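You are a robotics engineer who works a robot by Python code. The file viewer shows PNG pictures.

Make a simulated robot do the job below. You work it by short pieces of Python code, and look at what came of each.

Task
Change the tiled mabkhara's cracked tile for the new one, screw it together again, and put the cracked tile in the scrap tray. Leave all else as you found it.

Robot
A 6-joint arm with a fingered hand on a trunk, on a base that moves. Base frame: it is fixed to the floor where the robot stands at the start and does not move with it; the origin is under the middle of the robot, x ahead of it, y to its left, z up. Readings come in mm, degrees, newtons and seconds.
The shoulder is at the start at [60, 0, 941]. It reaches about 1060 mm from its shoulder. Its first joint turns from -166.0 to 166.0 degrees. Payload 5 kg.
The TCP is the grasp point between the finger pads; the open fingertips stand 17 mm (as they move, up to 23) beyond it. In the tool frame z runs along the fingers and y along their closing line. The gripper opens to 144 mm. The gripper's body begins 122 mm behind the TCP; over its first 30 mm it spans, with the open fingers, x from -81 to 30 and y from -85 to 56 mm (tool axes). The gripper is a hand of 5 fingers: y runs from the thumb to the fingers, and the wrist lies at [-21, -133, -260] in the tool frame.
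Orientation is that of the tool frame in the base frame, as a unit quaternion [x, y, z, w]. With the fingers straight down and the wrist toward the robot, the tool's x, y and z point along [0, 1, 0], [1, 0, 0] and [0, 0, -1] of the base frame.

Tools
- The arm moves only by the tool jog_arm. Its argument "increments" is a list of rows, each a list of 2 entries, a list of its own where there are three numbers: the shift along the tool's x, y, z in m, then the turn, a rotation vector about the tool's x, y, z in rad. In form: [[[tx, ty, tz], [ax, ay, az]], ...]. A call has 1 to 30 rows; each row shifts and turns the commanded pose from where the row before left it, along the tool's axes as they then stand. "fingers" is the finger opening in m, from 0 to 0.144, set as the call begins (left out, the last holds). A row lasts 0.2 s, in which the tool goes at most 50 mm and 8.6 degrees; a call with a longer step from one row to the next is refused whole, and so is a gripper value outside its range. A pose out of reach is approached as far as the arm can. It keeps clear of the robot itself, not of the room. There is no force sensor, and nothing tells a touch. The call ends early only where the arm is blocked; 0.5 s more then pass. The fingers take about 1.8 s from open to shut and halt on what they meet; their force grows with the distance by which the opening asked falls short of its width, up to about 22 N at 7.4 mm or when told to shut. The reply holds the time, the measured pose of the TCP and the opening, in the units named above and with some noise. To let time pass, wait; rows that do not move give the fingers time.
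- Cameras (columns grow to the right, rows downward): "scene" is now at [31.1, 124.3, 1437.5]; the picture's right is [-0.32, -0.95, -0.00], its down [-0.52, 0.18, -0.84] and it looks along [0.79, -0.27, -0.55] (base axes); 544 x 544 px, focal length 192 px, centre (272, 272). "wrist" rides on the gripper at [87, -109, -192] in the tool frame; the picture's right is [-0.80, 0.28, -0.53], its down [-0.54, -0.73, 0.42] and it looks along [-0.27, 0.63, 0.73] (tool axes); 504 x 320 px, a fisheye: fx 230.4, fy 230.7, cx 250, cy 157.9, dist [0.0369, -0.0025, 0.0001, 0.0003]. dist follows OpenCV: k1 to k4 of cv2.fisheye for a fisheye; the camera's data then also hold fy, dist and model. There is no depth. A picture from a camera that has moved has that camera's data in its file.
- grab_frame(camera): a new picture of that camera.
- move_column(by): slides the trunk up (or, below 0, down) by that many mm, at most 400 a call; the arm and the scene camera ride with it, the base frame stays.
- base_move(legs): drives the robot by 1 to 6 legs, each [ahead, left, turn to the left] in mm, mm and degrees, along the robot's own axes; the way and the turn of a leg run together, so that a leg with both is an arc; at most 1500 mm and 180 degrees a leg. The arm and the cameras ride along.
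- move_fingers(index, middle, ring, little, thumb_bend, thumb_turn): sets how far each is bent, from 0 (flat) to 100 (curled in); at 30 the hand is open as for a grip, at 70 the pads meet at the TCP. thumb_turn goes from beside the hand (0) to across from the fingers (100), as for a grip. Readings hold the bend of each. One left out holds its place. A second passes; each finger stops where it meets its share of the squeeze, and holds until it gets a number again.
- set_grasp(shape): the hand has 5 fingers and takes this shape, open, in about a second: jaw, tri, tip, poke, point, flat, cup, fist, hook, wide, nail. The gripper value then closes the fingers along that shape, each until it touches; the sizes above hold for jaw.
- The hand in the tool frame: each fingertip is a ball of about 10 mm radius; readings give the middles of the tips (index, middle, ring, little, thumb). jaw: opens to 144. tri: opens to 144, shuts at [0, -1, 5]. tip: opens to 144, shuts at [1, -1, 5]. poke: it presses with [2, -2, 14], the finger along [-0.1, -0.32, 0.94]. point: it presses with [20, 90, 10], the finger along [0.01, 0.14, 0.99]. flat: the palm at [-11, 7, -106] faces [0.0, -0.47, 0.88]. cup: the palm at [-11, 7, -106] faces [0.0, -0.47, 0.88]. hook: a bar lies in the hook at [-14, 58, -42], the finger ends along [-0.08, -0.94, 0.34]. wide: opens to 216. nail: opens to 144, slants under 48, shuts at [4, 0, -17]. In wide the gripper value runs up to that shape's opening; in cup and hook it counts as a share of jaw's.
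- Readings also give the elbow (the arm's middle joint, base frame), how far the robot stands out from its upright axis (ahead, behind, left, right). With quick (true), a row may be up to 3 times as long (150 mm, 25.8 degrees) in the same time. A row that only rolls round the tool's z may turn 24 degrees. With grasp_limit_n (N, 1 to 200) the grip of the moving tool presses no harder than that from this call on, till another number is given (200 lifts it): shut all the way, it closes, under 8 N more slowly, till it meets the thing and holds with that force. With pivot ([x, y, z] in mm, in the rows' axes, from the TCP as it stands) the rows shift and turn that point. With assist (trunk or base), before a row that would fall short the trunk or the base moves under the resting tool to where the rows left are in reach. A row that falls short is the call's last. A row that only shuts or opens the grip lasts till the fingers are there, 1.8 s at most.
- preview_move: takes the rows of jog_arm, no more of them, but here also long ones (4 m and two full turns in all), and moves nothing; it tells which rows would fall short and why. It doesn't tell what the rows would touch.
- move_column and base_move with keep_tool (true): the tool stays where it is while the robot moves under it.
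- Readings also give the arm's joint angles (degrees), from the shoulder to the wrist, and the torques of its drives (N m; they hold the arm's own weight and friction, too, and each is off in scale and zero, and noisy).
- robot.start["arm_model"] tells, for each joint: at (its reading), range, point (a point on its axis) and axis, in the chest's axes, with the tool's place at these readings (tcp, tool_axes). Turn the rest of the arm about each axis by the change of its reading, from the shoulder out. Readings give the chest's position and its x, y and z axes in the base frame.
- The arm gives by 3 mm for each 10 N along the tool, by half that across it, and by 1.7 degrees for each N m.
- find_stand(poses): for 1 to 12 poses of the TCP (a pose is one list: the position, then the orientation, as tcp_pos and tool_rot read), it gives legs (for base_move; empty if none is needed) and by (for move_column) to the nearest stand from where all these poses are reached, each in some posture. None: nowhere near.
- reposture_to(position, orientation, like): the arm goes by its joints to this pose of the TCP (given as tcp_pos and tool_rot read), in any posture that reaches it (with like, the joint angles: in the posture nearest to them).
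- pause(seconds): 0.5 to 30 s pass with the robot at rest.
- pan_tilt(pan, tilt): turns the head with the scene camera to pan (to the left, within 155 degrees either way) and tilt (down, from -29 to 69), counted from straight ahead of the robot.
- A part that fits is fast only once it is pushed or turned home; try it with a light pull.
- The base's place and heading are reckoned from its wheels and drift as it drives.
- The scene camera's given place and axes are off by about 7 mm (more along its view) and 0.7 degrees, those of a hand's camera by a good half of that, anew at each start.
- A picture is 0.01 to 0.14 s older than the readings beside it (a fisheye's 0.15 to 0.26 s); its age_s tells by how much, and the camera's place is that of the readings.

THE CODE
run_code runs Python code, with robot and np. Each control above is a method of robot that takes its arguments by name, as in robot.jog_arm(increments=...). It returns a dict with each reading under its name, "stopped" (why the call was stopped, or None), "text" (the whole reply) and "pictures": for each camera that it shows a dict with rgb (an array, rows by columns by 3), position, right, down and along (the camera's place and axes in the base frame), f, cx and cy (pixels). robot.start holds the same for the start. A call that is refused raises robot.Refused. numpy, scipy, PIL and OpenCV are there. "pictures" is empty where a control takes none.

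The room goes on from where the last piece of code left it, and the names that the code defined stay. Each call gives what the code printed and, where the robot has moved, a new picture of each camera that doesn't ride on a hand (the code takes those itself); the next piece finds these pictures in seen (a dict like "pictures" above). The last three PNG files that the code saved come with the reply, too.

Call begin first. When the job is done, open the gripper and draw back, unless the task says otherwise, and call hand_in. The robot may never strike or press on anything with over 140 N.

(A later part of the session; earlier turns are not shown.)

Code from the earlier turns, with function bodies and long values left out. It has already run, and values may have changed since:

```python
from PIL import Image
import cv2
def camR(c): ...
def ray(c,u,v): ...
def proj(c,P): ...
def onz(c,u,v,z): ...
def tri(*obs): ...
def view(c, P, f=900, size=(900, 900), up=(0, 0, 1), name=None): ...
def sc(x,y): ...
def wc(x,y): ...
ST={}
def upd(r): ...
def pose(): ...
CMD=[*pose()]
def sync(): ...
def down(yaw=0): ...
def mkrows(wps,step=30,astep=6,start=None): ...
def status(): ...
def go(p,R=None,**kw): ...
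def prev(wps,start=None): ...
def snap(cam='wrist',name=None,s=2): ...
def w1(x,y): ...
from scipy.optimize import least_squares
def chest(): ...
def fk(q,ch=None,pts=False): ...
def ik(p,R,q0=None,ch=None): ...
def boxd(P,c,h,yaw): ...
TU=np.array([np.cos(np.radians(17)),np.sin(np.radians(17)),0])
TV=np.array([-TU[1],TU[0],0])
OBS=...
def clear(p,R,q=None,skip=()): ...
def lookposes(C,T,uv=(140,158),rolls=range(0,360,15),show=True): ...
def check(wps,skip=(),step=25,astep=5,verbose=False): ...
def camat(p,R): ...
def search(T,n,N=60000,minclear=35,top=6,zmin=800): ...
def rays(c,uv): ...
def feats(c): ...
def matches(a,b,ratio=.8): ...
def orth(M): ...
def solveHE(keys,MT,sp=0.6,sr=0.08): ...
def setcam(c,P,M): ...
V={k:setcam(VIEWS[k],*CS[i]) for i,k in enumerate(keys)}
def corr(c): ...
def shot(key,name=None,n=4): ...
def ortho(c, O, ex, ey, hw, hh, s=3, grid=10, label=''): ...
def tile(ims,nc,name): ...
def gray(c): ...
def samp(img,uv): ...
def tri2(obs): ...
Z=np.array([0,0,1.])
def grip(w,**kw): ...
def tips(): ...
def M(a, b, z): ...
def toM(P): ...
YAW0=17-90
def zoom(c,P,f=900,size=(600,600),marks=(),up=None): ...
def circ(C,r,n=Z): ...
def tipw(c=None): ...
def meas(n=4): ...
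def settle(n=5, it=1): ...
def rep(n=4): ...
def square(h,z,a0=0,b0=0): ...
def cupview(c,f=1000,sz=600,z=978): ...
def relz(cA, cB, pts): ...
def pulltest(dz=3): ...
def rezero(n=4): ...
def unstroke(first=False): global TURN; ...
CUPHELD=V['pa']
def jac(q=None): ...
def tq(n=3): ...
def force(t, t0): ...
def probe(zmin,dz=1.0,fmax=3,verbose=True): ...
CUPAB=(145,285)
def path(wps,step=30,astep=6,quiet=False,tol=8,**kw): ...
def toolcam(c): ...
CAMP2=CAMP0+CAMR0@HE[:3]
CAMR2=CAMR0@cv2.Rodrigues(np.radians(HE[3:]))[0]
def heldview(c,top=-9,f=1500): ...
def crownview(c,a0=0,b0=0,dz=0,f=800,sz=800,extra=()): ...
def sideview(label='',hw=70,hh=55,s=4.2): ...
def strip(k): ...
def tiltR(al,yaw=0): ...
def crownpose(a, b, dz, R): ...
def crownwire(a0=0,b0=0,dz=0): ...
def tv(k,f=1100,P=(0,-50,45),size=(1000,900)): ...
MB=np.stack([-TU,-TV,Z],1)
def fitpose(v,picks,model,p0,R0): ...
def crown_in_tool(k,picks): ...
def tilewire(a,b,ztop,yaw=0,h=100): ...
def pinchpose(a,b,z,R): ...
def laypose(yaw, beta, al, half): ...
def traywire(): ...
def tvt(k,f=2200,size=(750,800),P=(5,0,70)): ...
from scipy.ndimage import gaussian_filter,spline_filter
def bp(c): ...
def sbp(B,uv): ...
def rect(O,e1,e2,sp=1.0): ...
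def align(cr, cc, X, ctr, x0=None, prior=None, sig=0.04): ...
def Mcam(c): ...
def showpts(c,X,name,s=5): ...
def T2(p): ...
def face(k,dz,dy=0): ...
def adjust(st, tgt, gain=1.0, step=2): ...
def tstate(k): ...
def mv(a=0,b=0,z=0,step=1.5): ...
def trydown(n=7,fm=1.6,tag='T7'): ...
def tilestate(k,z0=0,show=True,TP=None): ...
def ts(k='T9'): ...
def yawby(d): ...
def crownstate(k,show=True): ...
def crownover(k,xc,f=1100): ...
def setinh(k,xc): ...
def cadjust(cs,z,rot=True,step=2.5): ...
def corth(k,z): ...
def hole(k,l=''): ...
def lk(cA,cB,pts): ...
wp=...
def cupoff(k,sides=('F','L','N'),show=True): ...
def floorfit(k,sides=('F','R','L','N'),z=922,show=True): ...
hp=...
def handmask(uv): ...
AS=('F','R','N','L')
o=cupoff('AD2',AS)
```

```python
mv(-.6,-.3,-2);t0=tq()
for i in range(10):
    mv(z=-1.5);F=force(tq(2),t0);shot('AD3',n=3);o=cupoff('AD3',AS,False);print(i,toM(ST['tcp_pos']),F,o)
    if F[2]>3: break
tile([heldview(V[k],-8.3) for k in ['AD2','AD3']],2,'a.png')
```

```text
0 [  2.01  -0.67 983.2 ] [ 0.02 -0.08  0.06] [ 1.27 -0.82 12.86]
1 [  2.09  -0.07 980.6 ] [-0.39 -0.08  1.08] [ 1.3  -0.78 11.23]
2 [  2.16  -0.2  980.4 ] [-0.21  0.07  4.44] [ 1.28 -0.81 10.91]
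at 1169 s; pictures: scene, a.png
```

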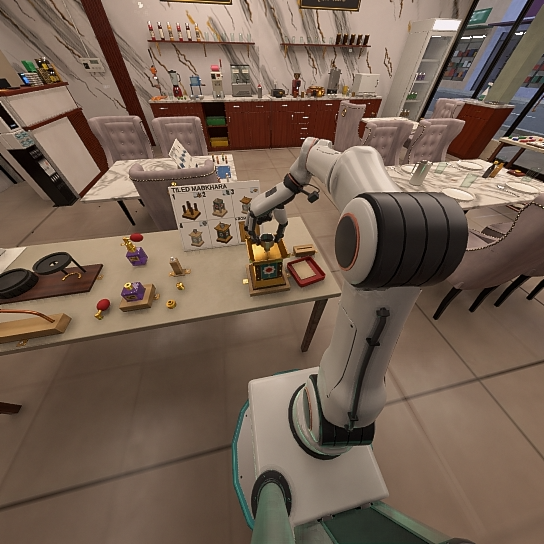

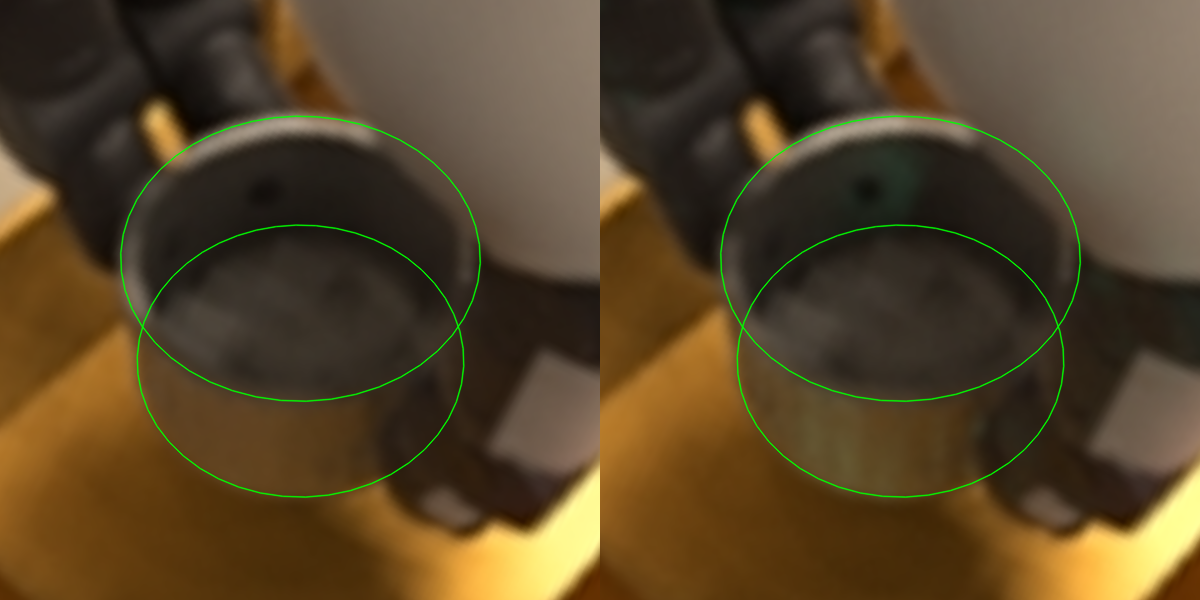

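```python
mv(z=3.5);mv(-1.7,.7,0);shot('AD3',n=4);o=cupoff('AD3',AS);t0=tq()
for i in range(8):
    mv(z=-1.5);F=force(tq(2),t0);shot('AD3',n=3);o=cupoff('AD3',AS,False);print(i,toM(ST['tcp_pos']),F,o)
    if F[2]>3: break
tile([heldview(V[k],-8.3) for k in ['AD2','AD3']],2,'a.png')
```

```text
AD3 foot rel [-0.95 -0.85 14.9 ] tilt [ 0.04 -0.07] crown yaw -1.04 half 50.79
0 [ -0.13   2.59 982.9 ] [-0.19  0.95 -0.47] [-0.76  0.83 12.56]
1 [  0.71   0.56 979.9 ] [-0.11  0.25 -0.29] [-1.16  0.93 10.54]
2 [ -1.02  -1.   978.9 ] [0.32 0.12 0.48] [-1.32  0.17  9.42]
3 [  0.38   0.14 978.1 ] [-0.27  0.66  0.04] [-0.89  0.17  8.24]
4 [ -0.87  -0.53 974.9 ] [ 0.74  1.81 -0.21] [-1.4   0.32  5.88]
5 [  0.04   0.76 973.2 ] [-0.2   3.88  0.11] [-0.97  1.    4.61]
6 [ -0.15   0.82 973.1 ] [1.27 3.34 2.34] [-1.15  1.09  4.43]
7 [ -0.24   0.85 972.8 ] [2.03 2.83 6.15] [-1.17  1.15  4.2 ]
at 1190 s; pictures: scene, a.png
```

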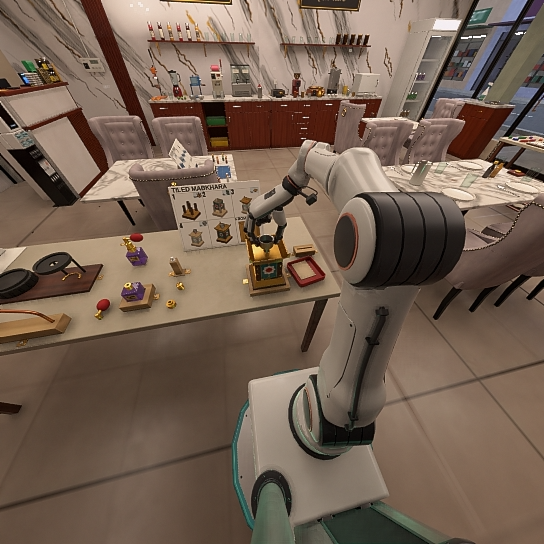

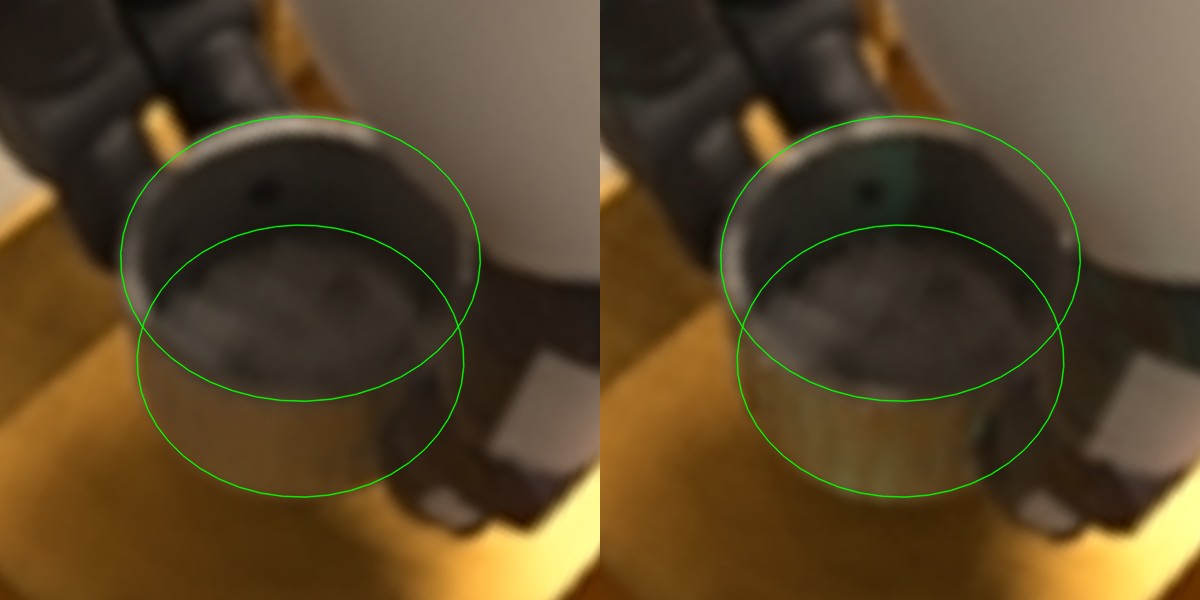

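```python
pc=CMD[0]+MB@[.3,.4,0];print(toM(pc))
for d,dz in ((40,.2),(0,.4),(-40,.6),(-80,.8)):
    go(pc-Z*dz,down(YAW0+d),astep=4,quiet=True);rep(1)
shot('AE0',n=4);cupoff('AE0',AS);TIN_=160
t0=tq();mv(z=5.5);F=force(tq(),t0);shot('AE1',n=4);cupoff('AE1',AS);print('pull',toM(ST['tcp_pos']),F)
tile([cupview(V['AE0'],800,700),cupview(V['AE1'],800,700)],2,'a.png')
```

```text
[  0.27   1.35 970.92]
M [  0.26  -0.24 974.4 ] err(a,b,z) [-0.01 -1.6   3.68] rot [-0.1  -0.05  0.39] w 43.5 tips [[12.3, 30.6, 5.4], [-12.5, 31.0, 4.6], [0.0, -35.0, 3.5]] tq [-2.72, -18.14, 1.86, -14.44, 1.76, 0.56, 0.23]
M [  0.34   1.4  972.8 ] err(a,b,z) [0.07 0.05 2.28] rot [-0.36  0.06  0.25] w 43.9 tips [[13.2, 30.6, 5.9], [-12.5, 31.0, 4.6], [0.0, -35.0, 3.5]] tq [-2.39, -13.96, 1.94, -15.52, 0.23, -1.24, 0.1]
M [  0.29   0.9  972.7 ] err(a,b,z) [ 0.02 -0.46  2.38] rot [-0.07  0.25  0.27] w 44.2 tips [[13.2, 30.6, 5.9], [-12.5, 31.0, 4.6], [0.0, -35.0, 3.5]] tq [-1.59, -16.13, 1.9, -16.09, -1.43, -1.34, 0.11]
M [ -0.19  -1.36 972.6 ] err(a,b,z) [-0.46 -2.72  2.48] rot [-0.39  0.24  0.23] w 44.2 tips [[13.2, 30.6, 5.9], [-12.5, 31.0, 4.6], [0.0, -35.0, 3.5]] tq [-2.09, -19.12, 1.87, -13.6, -1.05, -0.39, -0.03]
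AE0 foot rel [ 1.08 -0.6   2.59] tilt [-0.19 -0.29] crown yaw -0.09 half 50.69
AE1 foot rel [ 1.1  -0.46  3.82] tilt [-0.38 -0.08] crown yaw -0.16 half 50.87
pull [  0.68   0.46 973.6 ] [ -0.76  -1.52 -13.7 ]
at 1207 s; pictures: scene, a.png
```

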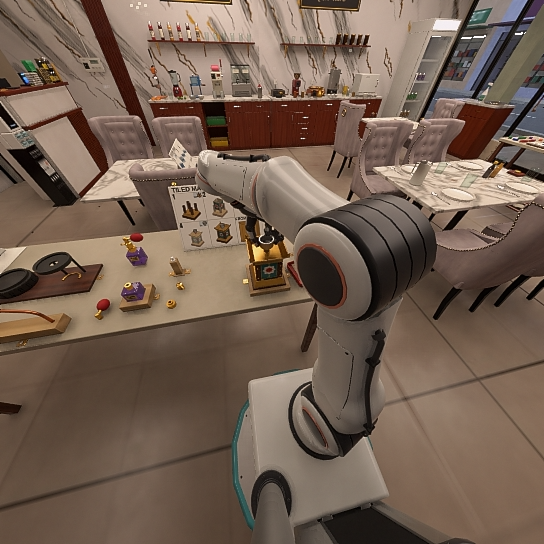

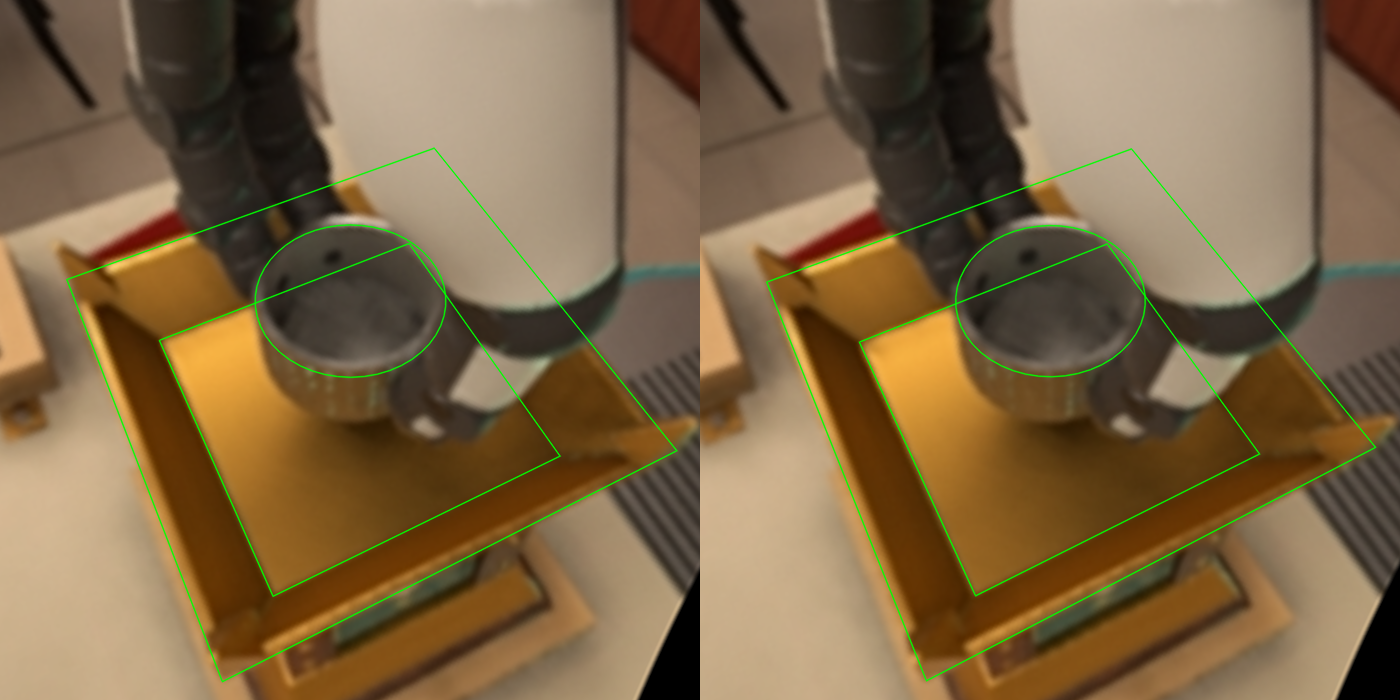

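```python
print(toM(CMD[0]), TIN_)
rep(3)
```

```text
[  0.27   1.35 975.62] 160
M [  0.68   0.46 973.6 ] err(a,b,z) [ 0.41 -0.89 -2.02] rot [-0.03  0.24  0.23] w 43.4 tips [[12.5, 30.9, 6.4], [-12.0, 31.5, 6.2], [0.0, -35.0, 3.5]] tq [-1.81, -26.19, 1.95, -19.22, -3.24, -1.46, 0.3]
at 1208 s; pictures: scene
```

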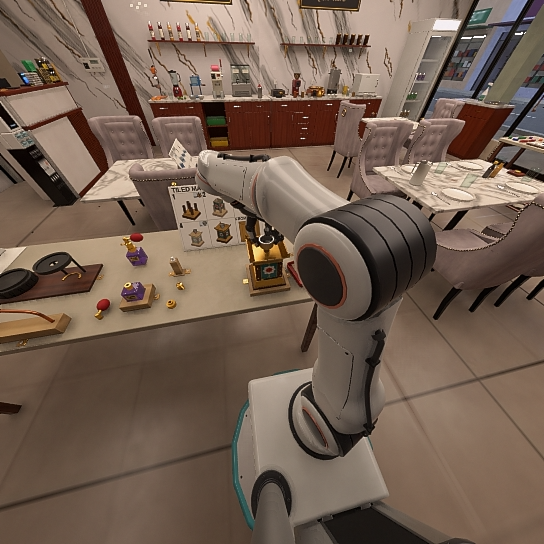

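```python
go(M(0.3,0.8,973),down(YAW0-80),step=2,quiet=True)
rep(2)
grip(72); rep(1)
go(M(0,0,972),down(YAW0),step=5,astep=8,quiet=True)
go(M(0,0,972),down(YAW0+80),step=5,astep=8,quiet=True)
rep(2)
c=shot('T1')
tile([cupview(c)],1,'t1.png')
```

```text
M [  0.66   0.37 973.3 ] err(a,b,z) [ 0.36 -0.43  0.3 ] rot [-0.2   0.12  0.33] w 43.5 tips [[12.5, 30.9, 6.4], [-13.0, 31.4, 4.4], [0.0, -35.0, 3.5]] tq [-1.91, -23.33, 1.78, -15.8, -2.07, -0.59, 0.09]
M [  0.47   0.11 973.7 ] err(a,b,z) [ 0.17 -0.69  0.7 ] rot [-0.2   0.12  0.33] w 71.1 tips [[12.3, 44.5, 6.3], [-11.9, 46.1, 5.4], [0.5, -47.5, 4.0]] tq [-1.36, -22.21, 1.9, -15.64, -2.21, -0.68, 0.08]
M [ -1.25  -2.45 972.8 ] err(a,b,z) [-1.25 -2.45  0.8 ] rot [ 0.04 -0.04  0.01] w 71.2 tips [[11.7, 46.5, 6.1], [-11.9, 46.1, 5.4], [0.5, -47.5, 4.0]] tq [-1.31, -24.24, 1.98, -15.76, 2.38, 1.12, 0.07]
at 1219 s; pictures: scene, t1.png
```

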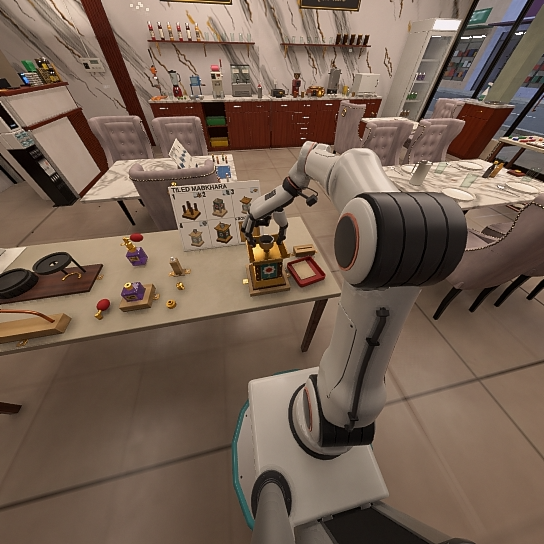

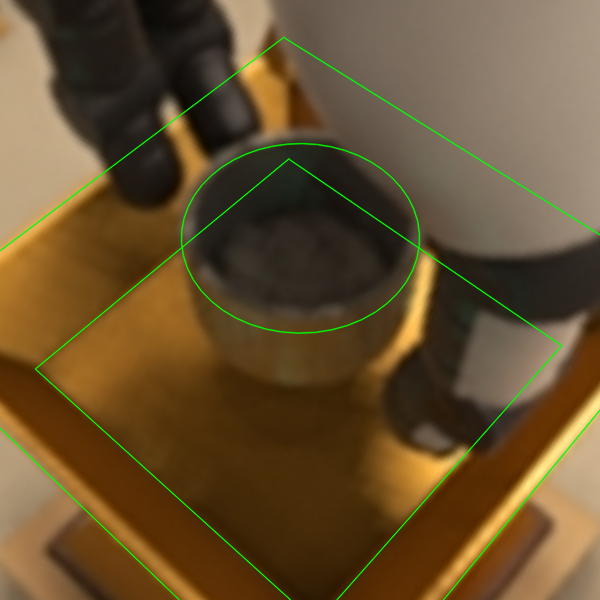

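```python
def centre(z,yaw):
    for _ in range(2):
        p,R=meas(3)
        e=p-M(0.3,0.3,z); er=np.degrees((R*down(yaw).inv()).as_rotvec())
        if np.linalg.norm(e)<1.0 and np.linalg.norm(er)<.5: 
            CMD[0],CMD[1]=p,R
            break
        CMD[0],CMD[1]=p,R
        go(M(0.3,0.3,z+2),down(yaw),step=3,quiet=True);go(M(0.3,0.3,z),down(yaw),step=3,quiet=True)
def stroke(z,seg=40,lim=1.0,span=160):
    global TIN_
    y0=YAW0+80
    centre(z,y0)
    grip(0); 
    p,R=meas(2); lag0=np.degrees((R*CMD[1].inv()).as_rotvec())[2]; print('gripped',toM(p).round(1),'w',round(ST['w'],1),'lag0',round(lag0,2),ST['joint torques'])
    d=0
    while d<span:
        d+=seg
        go(M(0.3,0.3,z-1.5*d/360),down(y0-d),step=2,astep=4,quiet=True)
        p,R=meas(2); lag=np.degrees((R*CMD[1].inv()).as_rotvec())
        TIN_+=seg
        print(TIN_,toM(p).round(1),'lag',lag.round(2),'w',round(ST['w'],1),'tq',ST['joint torques'],'tips',ST['ft'][[0,1,4]].round(0).tolist())
        if lag[2]-lag0>lim: print('RESIST'); return False
    return True
def wind(z):
    grip(72)
    go(M(0.3,0.3,z),down(YAW0),step=5,astep=8,quiet=True)
    go(M(0.3,0.3,z),down(YAW0+80),step=5,astep=8,quiet=True)
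stroke(972)
c=shot('T2'); print(floorfit('T2',('F','L','N','R')))
tile([cupview(c)],1,'t1.png')
```

```text
gripped [ -1.3  -0.2 973.6] w 41.4 lag0 0.01 [-0.4, -23.62, 1.93, -16.35, 1.81, 0.95, 0.03]
200 [ -1.3   0.9 972.3] lag [ 0.11 -0.2  -0.03] w 41.1 tq [0.27, -19.72, 1.91, -16.79, 0.89, -0.39, 0.0] tips [[14.0, 30.0, 6.0], [-14.0, 31.0, 5.0], [1.0, -35.0, 4.0]]
240 [ -1.5   0.3 972.7] lag [-0.34 -0.05  0.36] w 41.2 tq [-0.16, -17.81, 1.93, -17.34, -0.5, -1.27, -0.09] tips [[13.0, 30.0, 6.0], [-14.0, 31.0, 6.0], [1.0, -35.0, 4.0]]
280 [ -0.1   0.6 973.5] lag [-0.61 -0.11  0.04] w 41.1 tq [-0.86, -19.16, 1.88, -16.54, -1.82, -0.48, -0.12] tips [[13.0, 30.0, 6.0], [-14.0, 31.0, 6.0], [-0.0, -35.0, 4.0]]
320 [  0.6   1.2 972.8] lag [-0.33  0.34  0.33] w 40.6 tq [-2.82, -23.12, 2.02, -15.06, -1.26, 0.39, -0.23] tips [[13.0, 30.0, 6.0], [-12.0, 31.0, 6.0], [0.0, -35.0, 4.0]]
T2 a,b [0.98 0.08] yaw -0.16 half 51.09 mad 0.07 52
[ 0.98  0.08 -0.   51.09]
at 1242 s; pictures: scene, t1.png
```

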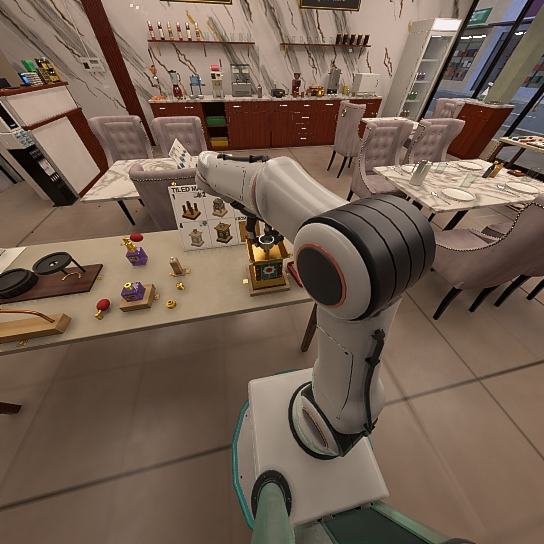

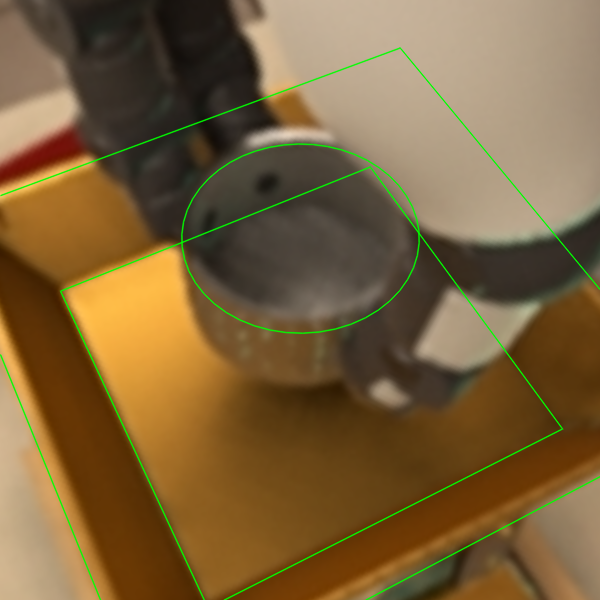

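```python
for z in (972.0,971.4):
    wind(z+.5)
    ok=stroke(z)
    if not ok: break
c=shot('T3'); floorfit('T3',('F','L','N','R'))
tile([cupview(c)],1,'t1.png')
```

```text
gripped [  0.3   0.8 970.6] w 43.9 lag0 0.06 [-0.7, -26.73, 1.83, -16.86, 2.46, 1.93, 0.23]
360 [  0.    1.3 970.8] lag [ 0.1   0.05 -0.03] w 43.4 tq [-1.22, -22.7, 1.87, -20.62, 2.49, -0.42, 0.19] tips [[12.0, 32.0, 6.0], [-13.0, 31.0, 5.0], [0.0, -35.0, 5.0]]
400 [  0.7   1.  970.8] lag [-0.11 -0.02  0.19] w 43.3 tq [-0.56, -20.3, 1.78, -21.45, -0.2, -2.73, 0.08] tips [[12.0, 32.0, 6.0], [-13.0, 31.0, 5.0], [1.0, -35.0, 4.0]]
440 [  0.3   0.7 970.8] lag [-0.07  0.25  0.04] w 43.2 tq [-2.31, -21.99, 1.85, -20.33, -2.04, -1.82, 0.21] tips [[12.0, 32.0, 6.0], [-13.0, 31.0, 5.0], [0.0, -34.0, 3.0]]
480 [  0.3   0.5 970.9] lag [ 0.28  0.23 -0.34] w 43.2 tq [-2.67, -26.29, 1.88, -18.98, -2.58, -0.97, 0.21] tips [[12.0, 32.0, 6.0], [-13.0, 31.0, 5.0], [0.0, -34.0, 3.0]]
gripped [  0.2   0.1 970.8] w 45.2 lag0 -0.16 [-0.66, -25.49, 1.94, -16.13, 2.18, 1.72, 0.19]
520 [ -1.   -1.2 970.4] lag [ 0.15  0.21 -0.28] w 43.8 tq [-0.98, -21.16, 1.81, -17.57, 1.74, 0.1, 0.19] tips [[13.0, 31.0, 7.0], [-12.0, 32.0, 6.0], [2.0, -35.0, 4.0]]
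560 [ -1.3  -1.6 970.4] lag [-0.1  -0.13  0.02] w 43.7 tq [-1.04, -18.47, 1.84, -18.98, -0.11, -1.81, 0.03] tips [[13.0, 31.0, 7.0], [-12.0, 32.0, 6.0], [2.0, -35.0, 4.0]]
600 [ -0.6  -0.6 970.9] lag [-0.14 -0.09  0.04] w 43.4 tq [-0.83, -20.38, 1.79, -18.42, -2.23, -1.2, 0.04] tips [[13.0, 31.0, 7.0], [-12.0, 32.0, 6.0], [0.0, -34.0, 4.0]]
640 [ -0.3  -0.3 970.8] lag [ 0.   -0.   -0.18] w 42.8 tq [-1.28, -24.41, 1.92, -16.54, -2.56, -0.48, 0.05] tips [[13.0, 30.0, 6.0], [-12.0, 31.0, 5.0], [1.0, -34.0, 4.0]]
T3 a,b [-0.53  0.  ] yaw -0.21 half 50.84 mad 0.09 51
at 1300 s; pictures: scene, t1.png
```

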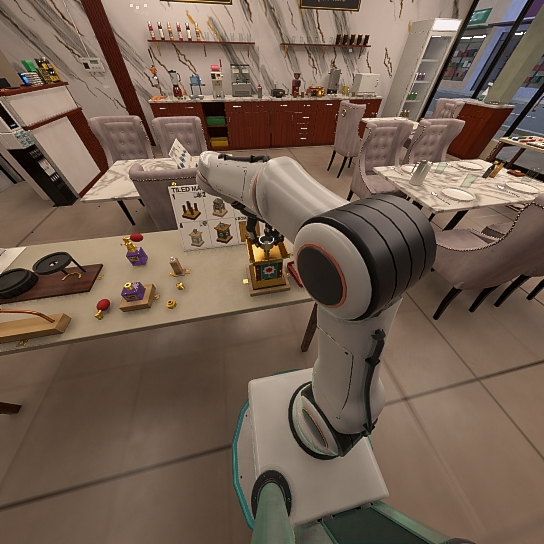

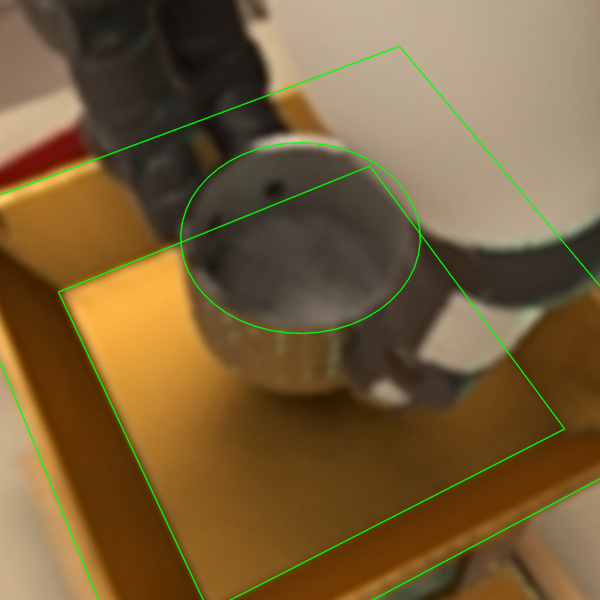

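```python
def handcup(c,sz=300,f=700):
    return zoom(c,M(0,0,972),f,(sz,sz),[])
def stroke(z,seg=40,lim=.9,span=160):
    global TIN_,IMS
    y0=YAW0+80
    centre(z,y0)
    grip(0); 
    p,R=meas(2); lag0=np.degrees((R*CMD[1].inv()).as_rotvec())[2]; print('gripped',toM(p).round(1),'w',round(ST['w'],1),'lag0',round(lag0,2),ST['joint torques'])
    IMS.append(handcup(shot('tmp',n=2)))
    d=0
    while d<span:
        d+=seg
        go(M(0.3,0.3,z-1.5*d/360),down(y0-d),step=2,astep=4,quiet=True)
        p,R=meas(2); lag=np.degrees((R*CMD[1].inv()).as_rotvec())
        TIN_+=seg
        IMS.append(handcup(shot('tmp',n=2)))
        print(TIN_,toM(p).round(1),'lag',lag.round(2),'w',round(ST['w'],1),'tq',ST['joint torques'],'tips',ST['ft'][[0,1,4]].round(0).tolist())
        if lag[2]-lag0>lim: print('RESIST'); return False
    return True
IMS=[]
for z in (970.8,970.2):
    wind(z+.5)
    ok=stroke(z)
    if not ok: break
c=shot('T4'); floorfit('T4',('F','L','N','R'))
tile(IMS,5,'t0.png')
tile([cupview(c)],1,'t1.png')
```

```text
gripped [ -1.6   0.2 970.5] w 44.3 lag0 0.38 [-0.87, -24.9, 1.91, -16.45, 2.3, 1.26, 0.08]
680 [ -1.5   0.7 970.3] lag [-0.22  0.4   0.23] w 44.2 tq [-1.97, -19.54, 1.95, -16.32, 1.9, 0.43, 0.21] tips [[13.0, 31.0, 5.0], [-12.0, 30.0, 5.0], [1.0, -36.0, 4.0]]
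720 [ -1.    1.  969.8] lag [0.14 0.2  0.43] w 43.4 tq [-2.44, -17.13, 1.96, -18.28, 0.46, -1.63, 0.2] tips [[13.0, 31.0, 6.0], [-13.0, 31.0, 6.0], [0.0, -35.0, 4.0]]
760 [ -0.8   0.9 970.1] lag [-0.2   0.16  0.16] w 42.6 tq [-1.23, -20.11, 2.0, -17.96, -1.94, -0.94, 0.01] tips [[13.0, 30.0, 6.0], [-14.0, 31.0, 6.0], [-0.0, -34.0, 4.0]]
800 [ -0.6   1.  970. ] lag [ 0.24  0.39 -0.01] w 41.4 tq [-3.08, -23.34, 1.97, -15.93, -1.35, -0.42, -0.04] tips [[13.0, 30.0, 6.0], [-12.0, 31.0, 6.0], [-0.0, -34.0, 4.0]]
gripped [  1.    0.2 969.4] w 44.3 lag0 0.08 [-1.18, -24.62, 1.94, -16.29, 2.57, 1.08, 0.06]
840 [  0.2   0.3 969. ] lag [-0.16  0.05 -0.13] w 43.7 tq [-2.31, -19.57, 2.03, -18.36, 2.51, -0.48, 0.19] tips [[12.0, 31.0, 6.0], [-13.0, 32.0, 5.0], [0.0, -34.0, 4.0]]
880 [  0.4   0.3 969. ] lag [ 0.02 -0.11 -0.09] w 44.0 tq [-3.15, -18.65, 1.89, -20.14, 0.78, -2.33, 0.35] tips [[12.0, 31.0, 6.0], [-13.0, 31.0, 4.0], [0.0, -34.0, 3.0]]
920 [ -0.1  -0.8 968.6] lag [-0.17  0.03 -0.07] w 44.4 tq [-2.91, -19.18, 1.77, -18.56, -1.36, -1.73, 0.26] tips [[12.0, 31.0, 6.0], [-13.0, 32.0, 6.0], [1.0, -34.0, 4.0]]
960 [ -0.4  -0.8 968.3] lag [-0.43  0.06 -0.01] w 44.5 tq [-2.42, -23.05, 1.82, -17.27, -2.22, -1.35, 0.32] tips [[12.0, 31.0, 6.0], [-13.0, 32.0, 6.0], [0.0, -34.0, 4.0]]
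T4 a,b [-1.58 -0.3 ] yaw -0.27 half 50.98 mad 0.07 52
at 1363 s; pictures: scene, t0.png, t1.png
```

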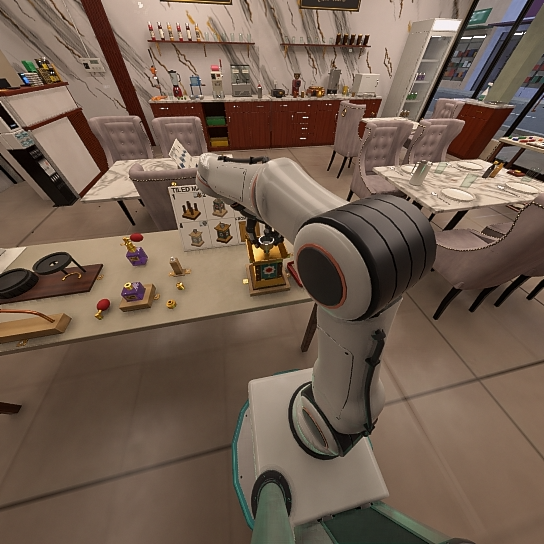

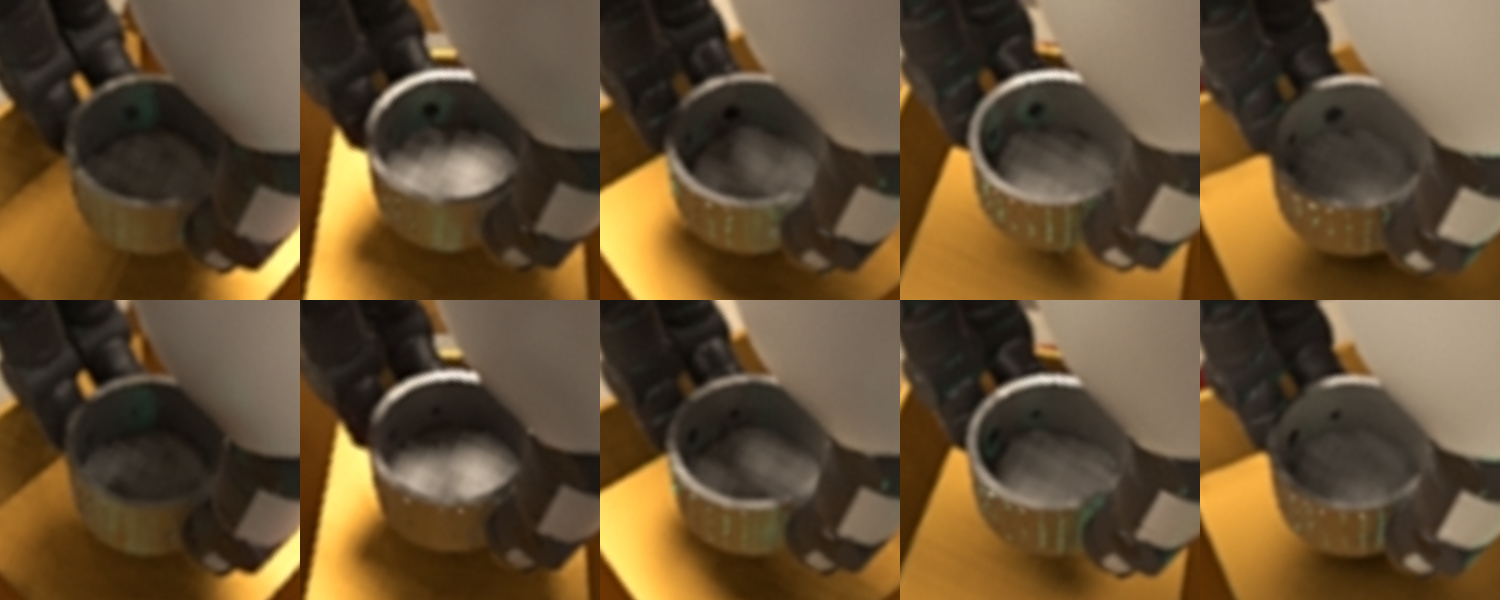

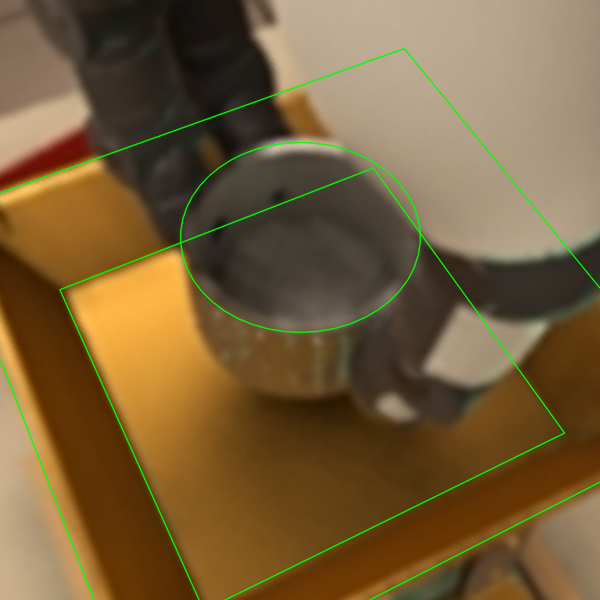

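```python
IMS=[]
for z in (969.6,):
    wind(z+.5)
    ok=stroke(z,seg=20)
    if not ok: break
c=shot('T5'); floorfit('T5',('F','L','N','R'))
tile(IMS,5,'t0.png')
tile([cupview(c)],1,'t1.png')
```

```text
gripped [  1.2   0.9 968.8] w 44.6 lag0 0.13 [-1.21, -24.06, 1.83, -15.95, 2.44, 1.12, 0.06]
980 [ -0.8   0.9 969.5] lag [0.09 0.07 0.17] w 44.0 tq [-2.68, -22.29, 1.98, -16.56, 2.98, 0.81, 0.19] tips [[12.0, 31.0, 5.0], [-13.0, 31.0, 6.0], [-1.0, -35.0, 4.0]]
1000 [ -0.8   0.7 969.5] lag [-0.   -0.    0.13] w 43.5 tq [-2.6, -19.77, 1.9, -17.56, 2.44, 0.14, 0.26] tips [[12.0, 31.0, 5.0], [-13.0, 31.0, 6.0], [-1.0, -35.0, 4.0]]
1020 [ -0.8   0.6 969.4] lag [-0.11 -0.04  0.2 ] w 43.5 tq [-3.91, -18.02, 1.94, -18.49, 2.14, -1.02, 0.4] tips [[12.0, 31.0, 5.0], [-13.0, 31.0, 6.0], [-1.0, -35.0, 4.0]]
1040 [  0.5   0.8 969.3] lag [ 0.13 -0.1   0.02] w 43.9 tq [-3.02, -17.46, 1.9, -19.23, 0.73, -2.28, 0.33] tips [[12.0, 31.0, 5.0], [-13.0, 31.0, 6.0], [-0.0, -35.0, 5.0]]
1060 [  0.2   0.6 969.3] lag [0.12 0.05 0.31] w 43.9 tq [-3.57, -17.66, 1.87, -19.46, -0.23, -2.49, 0.38] tips [[12.0, 31.0, 5.0], [-13.0, 31.0, 6.0], [-0.0, -35.0, 5.0]]
1080 [ -0.3   0.2 968.8] lag [-0.16 -0.2   0.21] w 43.9 tq [-2.71, -18.74, 1.97, -18.68, -1.51, -1.95, 0.34] tips [[12.0, 31.0, 5.0], [-13.0, 31.0, 6.0], [-1.0, -35.0, 4.0]]
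1100 [ -0.8  -0.3 968.5] lag [-0.21  0.08 -0.18] w 43.9 tq [-2.87, -20.46, 1.99, -17.71, -1.88, -1.52, 0.27] tips [[12.0, 31.0, 5.0], [-13.0, 31.0, 6.0], [-1.0, -35.0, 4.0]]
1120 [ -0.9   1.2 969.9] lag [-0.14  0.22 -0.09] w 43.9 tq [-2.27, -22.89, 1.94, -17.49, -2.32, -1.64, 0.35] tips [[12.0, 31.0, 5.0], [-13.0, 31.0, 6.0], [-1.0, -35.0, 4.0]]
T5 a,b [-0.33  0.59] yaw -0.18 half 50.9 mad 0.06 51
at 1402 s; pictures: scene, t0.png, t1.png
```

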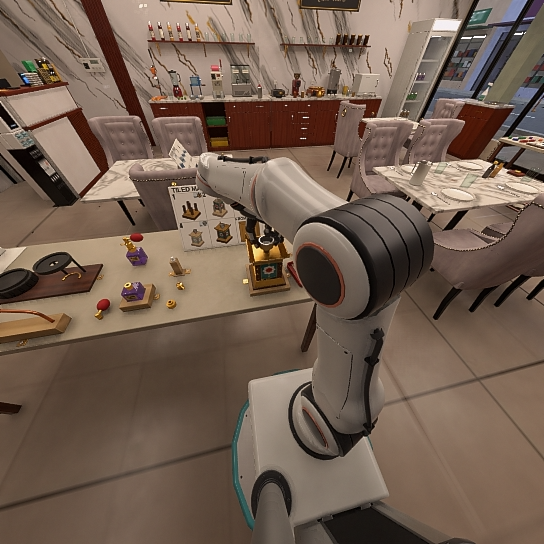

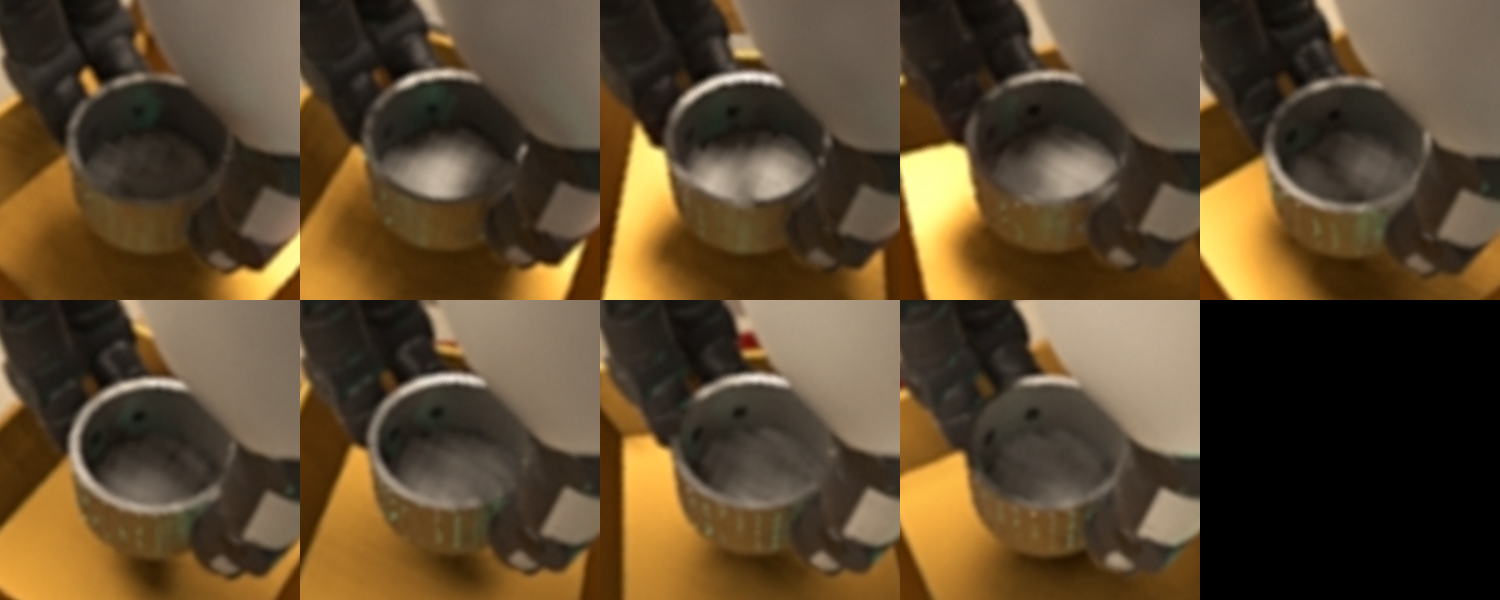

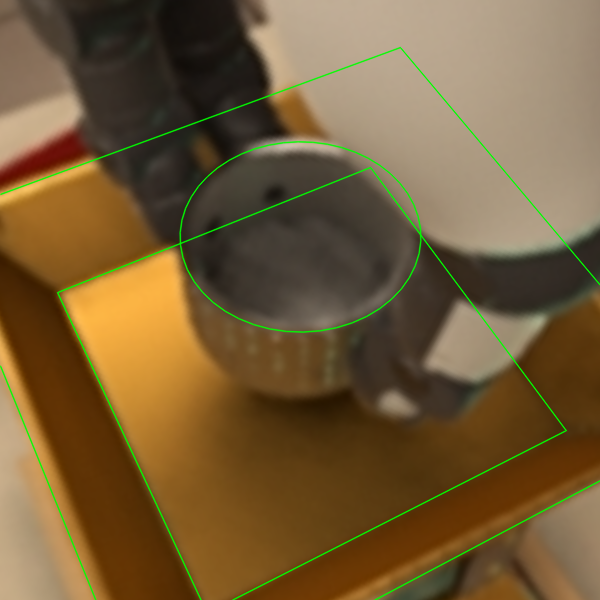

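```python
IMS=[]
for z in (969.2,):
    wind(z+.5)
    ok=stroke(z,seg=20)
    if not ok: break
c=shot('T6'); floorfit('T6',('F','L','N','R'))
tile(IMS,5,'t0.png')
tile([cupview(c)],1,'t1.png')
```

```text
gripped [  0.2  -0.7 969.6] w 43.9 lag0 0.22 [-0.43, -24.33, 1.95, -16.05, 1.92, 0.94, 0.05]
1140 [  0.2  -0.9 969.5] lag [ 0.07 -0.09  0.34] w 43.9 tq [-0.35, -21.91, 1.99, -16.8, 1.75, 0.31, 0.04] tips [[13.0, 31.0, 6.0], [-12.0, 32.0, 7.0], [-0.0, -33.0, 4.0]]
1160 [ -0.2  -0.6 969.5] lag [-0.23 -0.06  0.18] w 43.8 tq [0.14, -19.66, 1.89, -18.4, 1.4, -1.26, -0.09] tips [[13.0, 31.0, 6.0], [-12.0, 32.0, 7.0], [1.0, -34.0, 5.0]]
1180 [ -0.9  -2.  968.2] lag [ 0.15 -0.07 -0.02] w 43.6 tq [-0.41, -17.74, 2.07, -17.79, 0.59, -1.2, -0.01] tips [[13.0, 31.0, 6.0], [-12.0, 32.0, 7.0], [-2.0, -35.0, 4.0]]
1200 [ -0.8  -1.8 968.3] lag [ 0.13 -0.1   0.14] w 43.0 tq [-0.53, -17.66, 1.81, -18.2, -0.39, -1.78, 0.0] tips [[13.0, 32.0, 6.0], [-13.0, 32.0, 6.0], [-1.0, -34.0, 4.0]]
1220 [ -0.8  -1.7 968.1] lag [-0.23  0.12  0.25] w 43.1 tq [-1.26, -17.47, 1.84, -17.62, -1.02, -1.41, 0.02] tips [[13.0, 32.0, 6.0], [-11.0, 32.0, 7.0], [-1.0, -34.0, 4.0]]
1240 [ -0.5  -1.8 968. ] lag [-0.31  0.18 -0.18] w 43.9 tq [-0.58, -18.64, 1.86, -17.01, -2.13, -0.79, -0.07] tips [[13.0, 32.0, 6.0], [-12.0, 32.0, 6.0], [2.0, -34.0, 4.0]]
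1260 [ -1.1   0.5 968.8] lag [-0.19  0.14 -0.18] w 44.0 tq [-0.81, -20.74, 1.89, -15.96, -2.3, -0.47, -0.05] tips [[13.0, 32.0, 6.0], [-12.0, 31.0, 4.0], [0.0, -34.0, 3.0]]
1280 [ -1.2   0.6 968.7] lag [-0.14  0.22  0.23] w 44.0 tq [-1.44, -23.27, 1.91, -14.81, -1.9, 0.21, -0.1] tips [[13.0, 32.0, 6.0], [-12.0, 31.0, 4.0], [0.0, -34.0, 3.0]]
T6 a,b [-0.95 -0.82] yaw -0.18 half 50.72 mad 0.07 52
at 1441 s; pictures: scene, t0.png, t1.png
```

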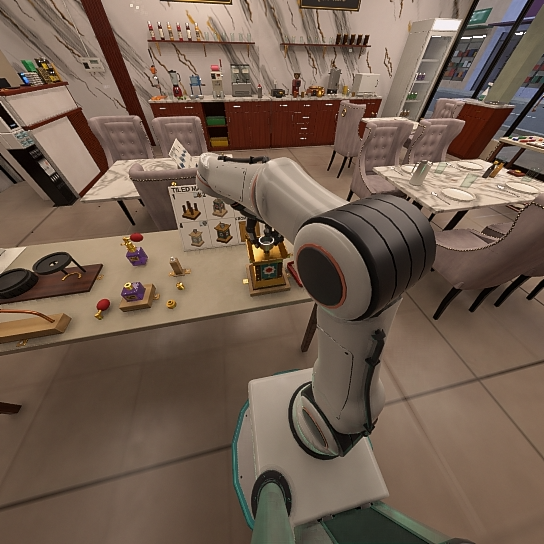

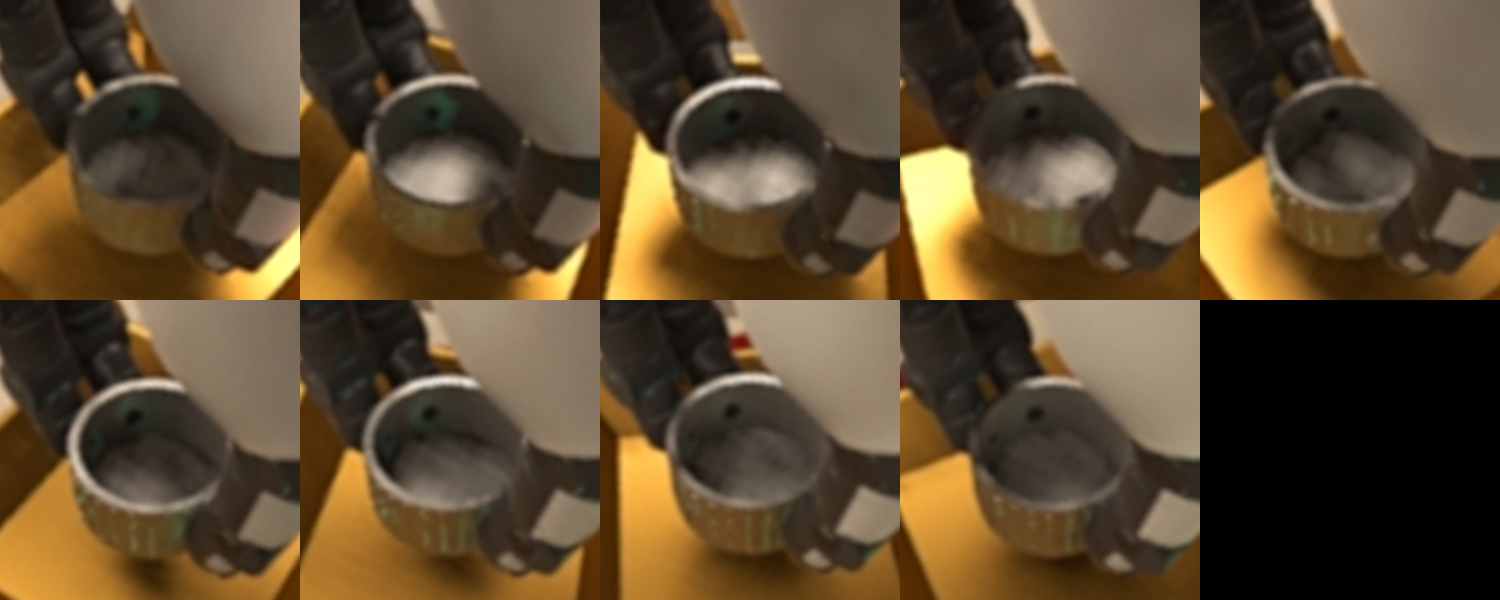

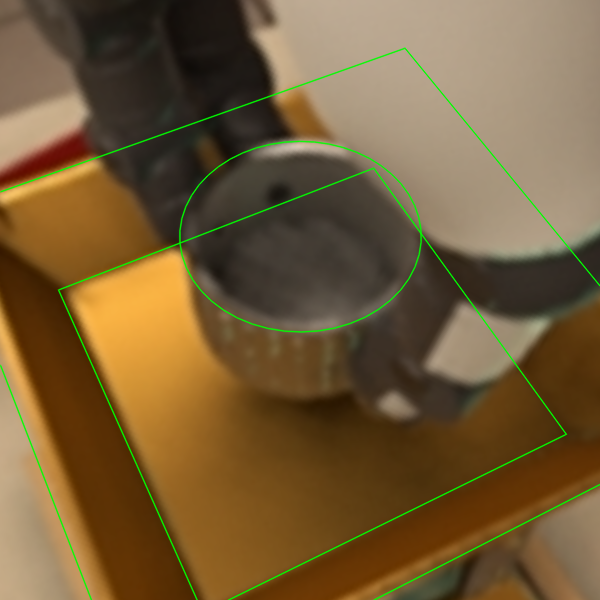

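```python
IMS=[]
for z in (968.8,):
    wind(z+.5)
    ok=stroke(z,seg=16,lim=.7)
    if not ok: break
c=shot('T7'); floorfit('T7',('F','L','N','R'))
tile(IMS,4,'t0.png')
tile([cupview(c)],1,'t1.png')
```

```text
gripped [  1.8  -0.1 967.6] w 45.4 lag0 0.29 [-0.15, -24.13, 1.88, -16.05, 1.92, 0.82, 0.03]
1296 [  1.6  -0.2 967.5] lag [ 0.16 -0.01  0.24] w 45.3 tq [-1.34, -22.44, 1.96, -17.35, 2.61, 0.19, 0.02] tips [[12.0, 33.0, 6.0], [-14.0, 32.0, 6.0], [-0.0, -32.0, 4.0]]
1312 [  1.6  -0.1 968.8] lag [ 0.06 -0.1   0.25] w 44.9 tq [-1.25, -20.43, 1.98, -18.02, 2.33, -0.44, 0.04] tips [[12.0, 33.0, 6.0], [-14.0, 32.0, 6.0], [-0.0, -32.0, 4.0]]
1328 [  1.9  -0.2 969. ] lag [-0.01 -0.26  0.18] w 43.7 tq [-0.72, -18.86, 2.02, -18.74, 1.52, -1.36, 0.02] tips [[12.0, 32.0, 5.0], [-12.0, 32.0, 6.0], [-0.0, -32.0, 4.0]]
1344 [  1.9  -0.3 968.9] lag [ 0.17 -0.19  0.46] w 43.8 tq [-0.67, -18.08, 1.98, -18.91, 0.74, -2.03, 0.05] tips [[13.0, 32.0, 6.0], [-11.0, 32.0, 5.0], [2.0, -34.0, 4.0]]
1360 [  1.6  -0.7 968.8] lag [ 0.13 -0.1   0.38] w 43.9 tq [-0.38, -17.17, 1.92, -19.27, -0.22, -2.58, 0.07] tips [[13.0, 32.0, 6.0], [-11.0, 32.0, 5.0], [2.0, -34.0, 4.0]]
1376 [  1.1  -0.7 967.6] lag [-0.11 -0.23  0.26] w 43.4 tq [-0.14, -16.88, 1.82, -18.6, -1.32, -2.26, 0.08] tips [[13.0, 32.0, 6.0], [-12.0, 32.0, 5.0], [1.0, -34.0, 4.0]]
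1392 [  0.8  -0.5 967.5] lag [-0.06 -0.45  0.41] w 43.4 tq [-0.12, -17.74, 1.74, -19.06, -2.24, -2.37, 0.26] tips [[12.0, 32.0, 5.0], [-12.0, 31.0, 5.0], [1.0, -34.0, 4.0]]
1408 [  0.5  -1.5 968.7] lag [-0.35 -0.2   0.44] w 43.7 tq [-0.39, -19.36, 1.96, -18.24, -2.61, -1.65, 0.25] tips [[12.0, 32.0, 5.0], [-12.0, 31.0, 6.0], [1.0, -34.0, 4.0]]
1424 [  0.5  -1.4 968.6] lag [-0.05 -0.11  0.33] w 43.7 tq [-0.09, -19.84, 1.92, -17.01, -3.0, -1.82, 0.37] tips [[12.0, 31.0, 4.0], [-12.0, 31.0, 6.0], [1.0, -34.0, 4.0]]
1440 [  0.3  -1.3 968.5] lag [ 0.   -0.    0.23] w 43.7 tq [0.27, -22.04, 1.89, -16.49, -3.19, -1.68, 0.44] tips [[12.0, 31.0, 4.0], [-12.0, 31.0, 6.0], [1.0, -34.0, 4.0]]
T7 a,b [-0.04 -0.07] yaw -0.33 half 50.97 mad 0.09 52
at 1485 s; pictures: scene, t0.png, t1.png
```

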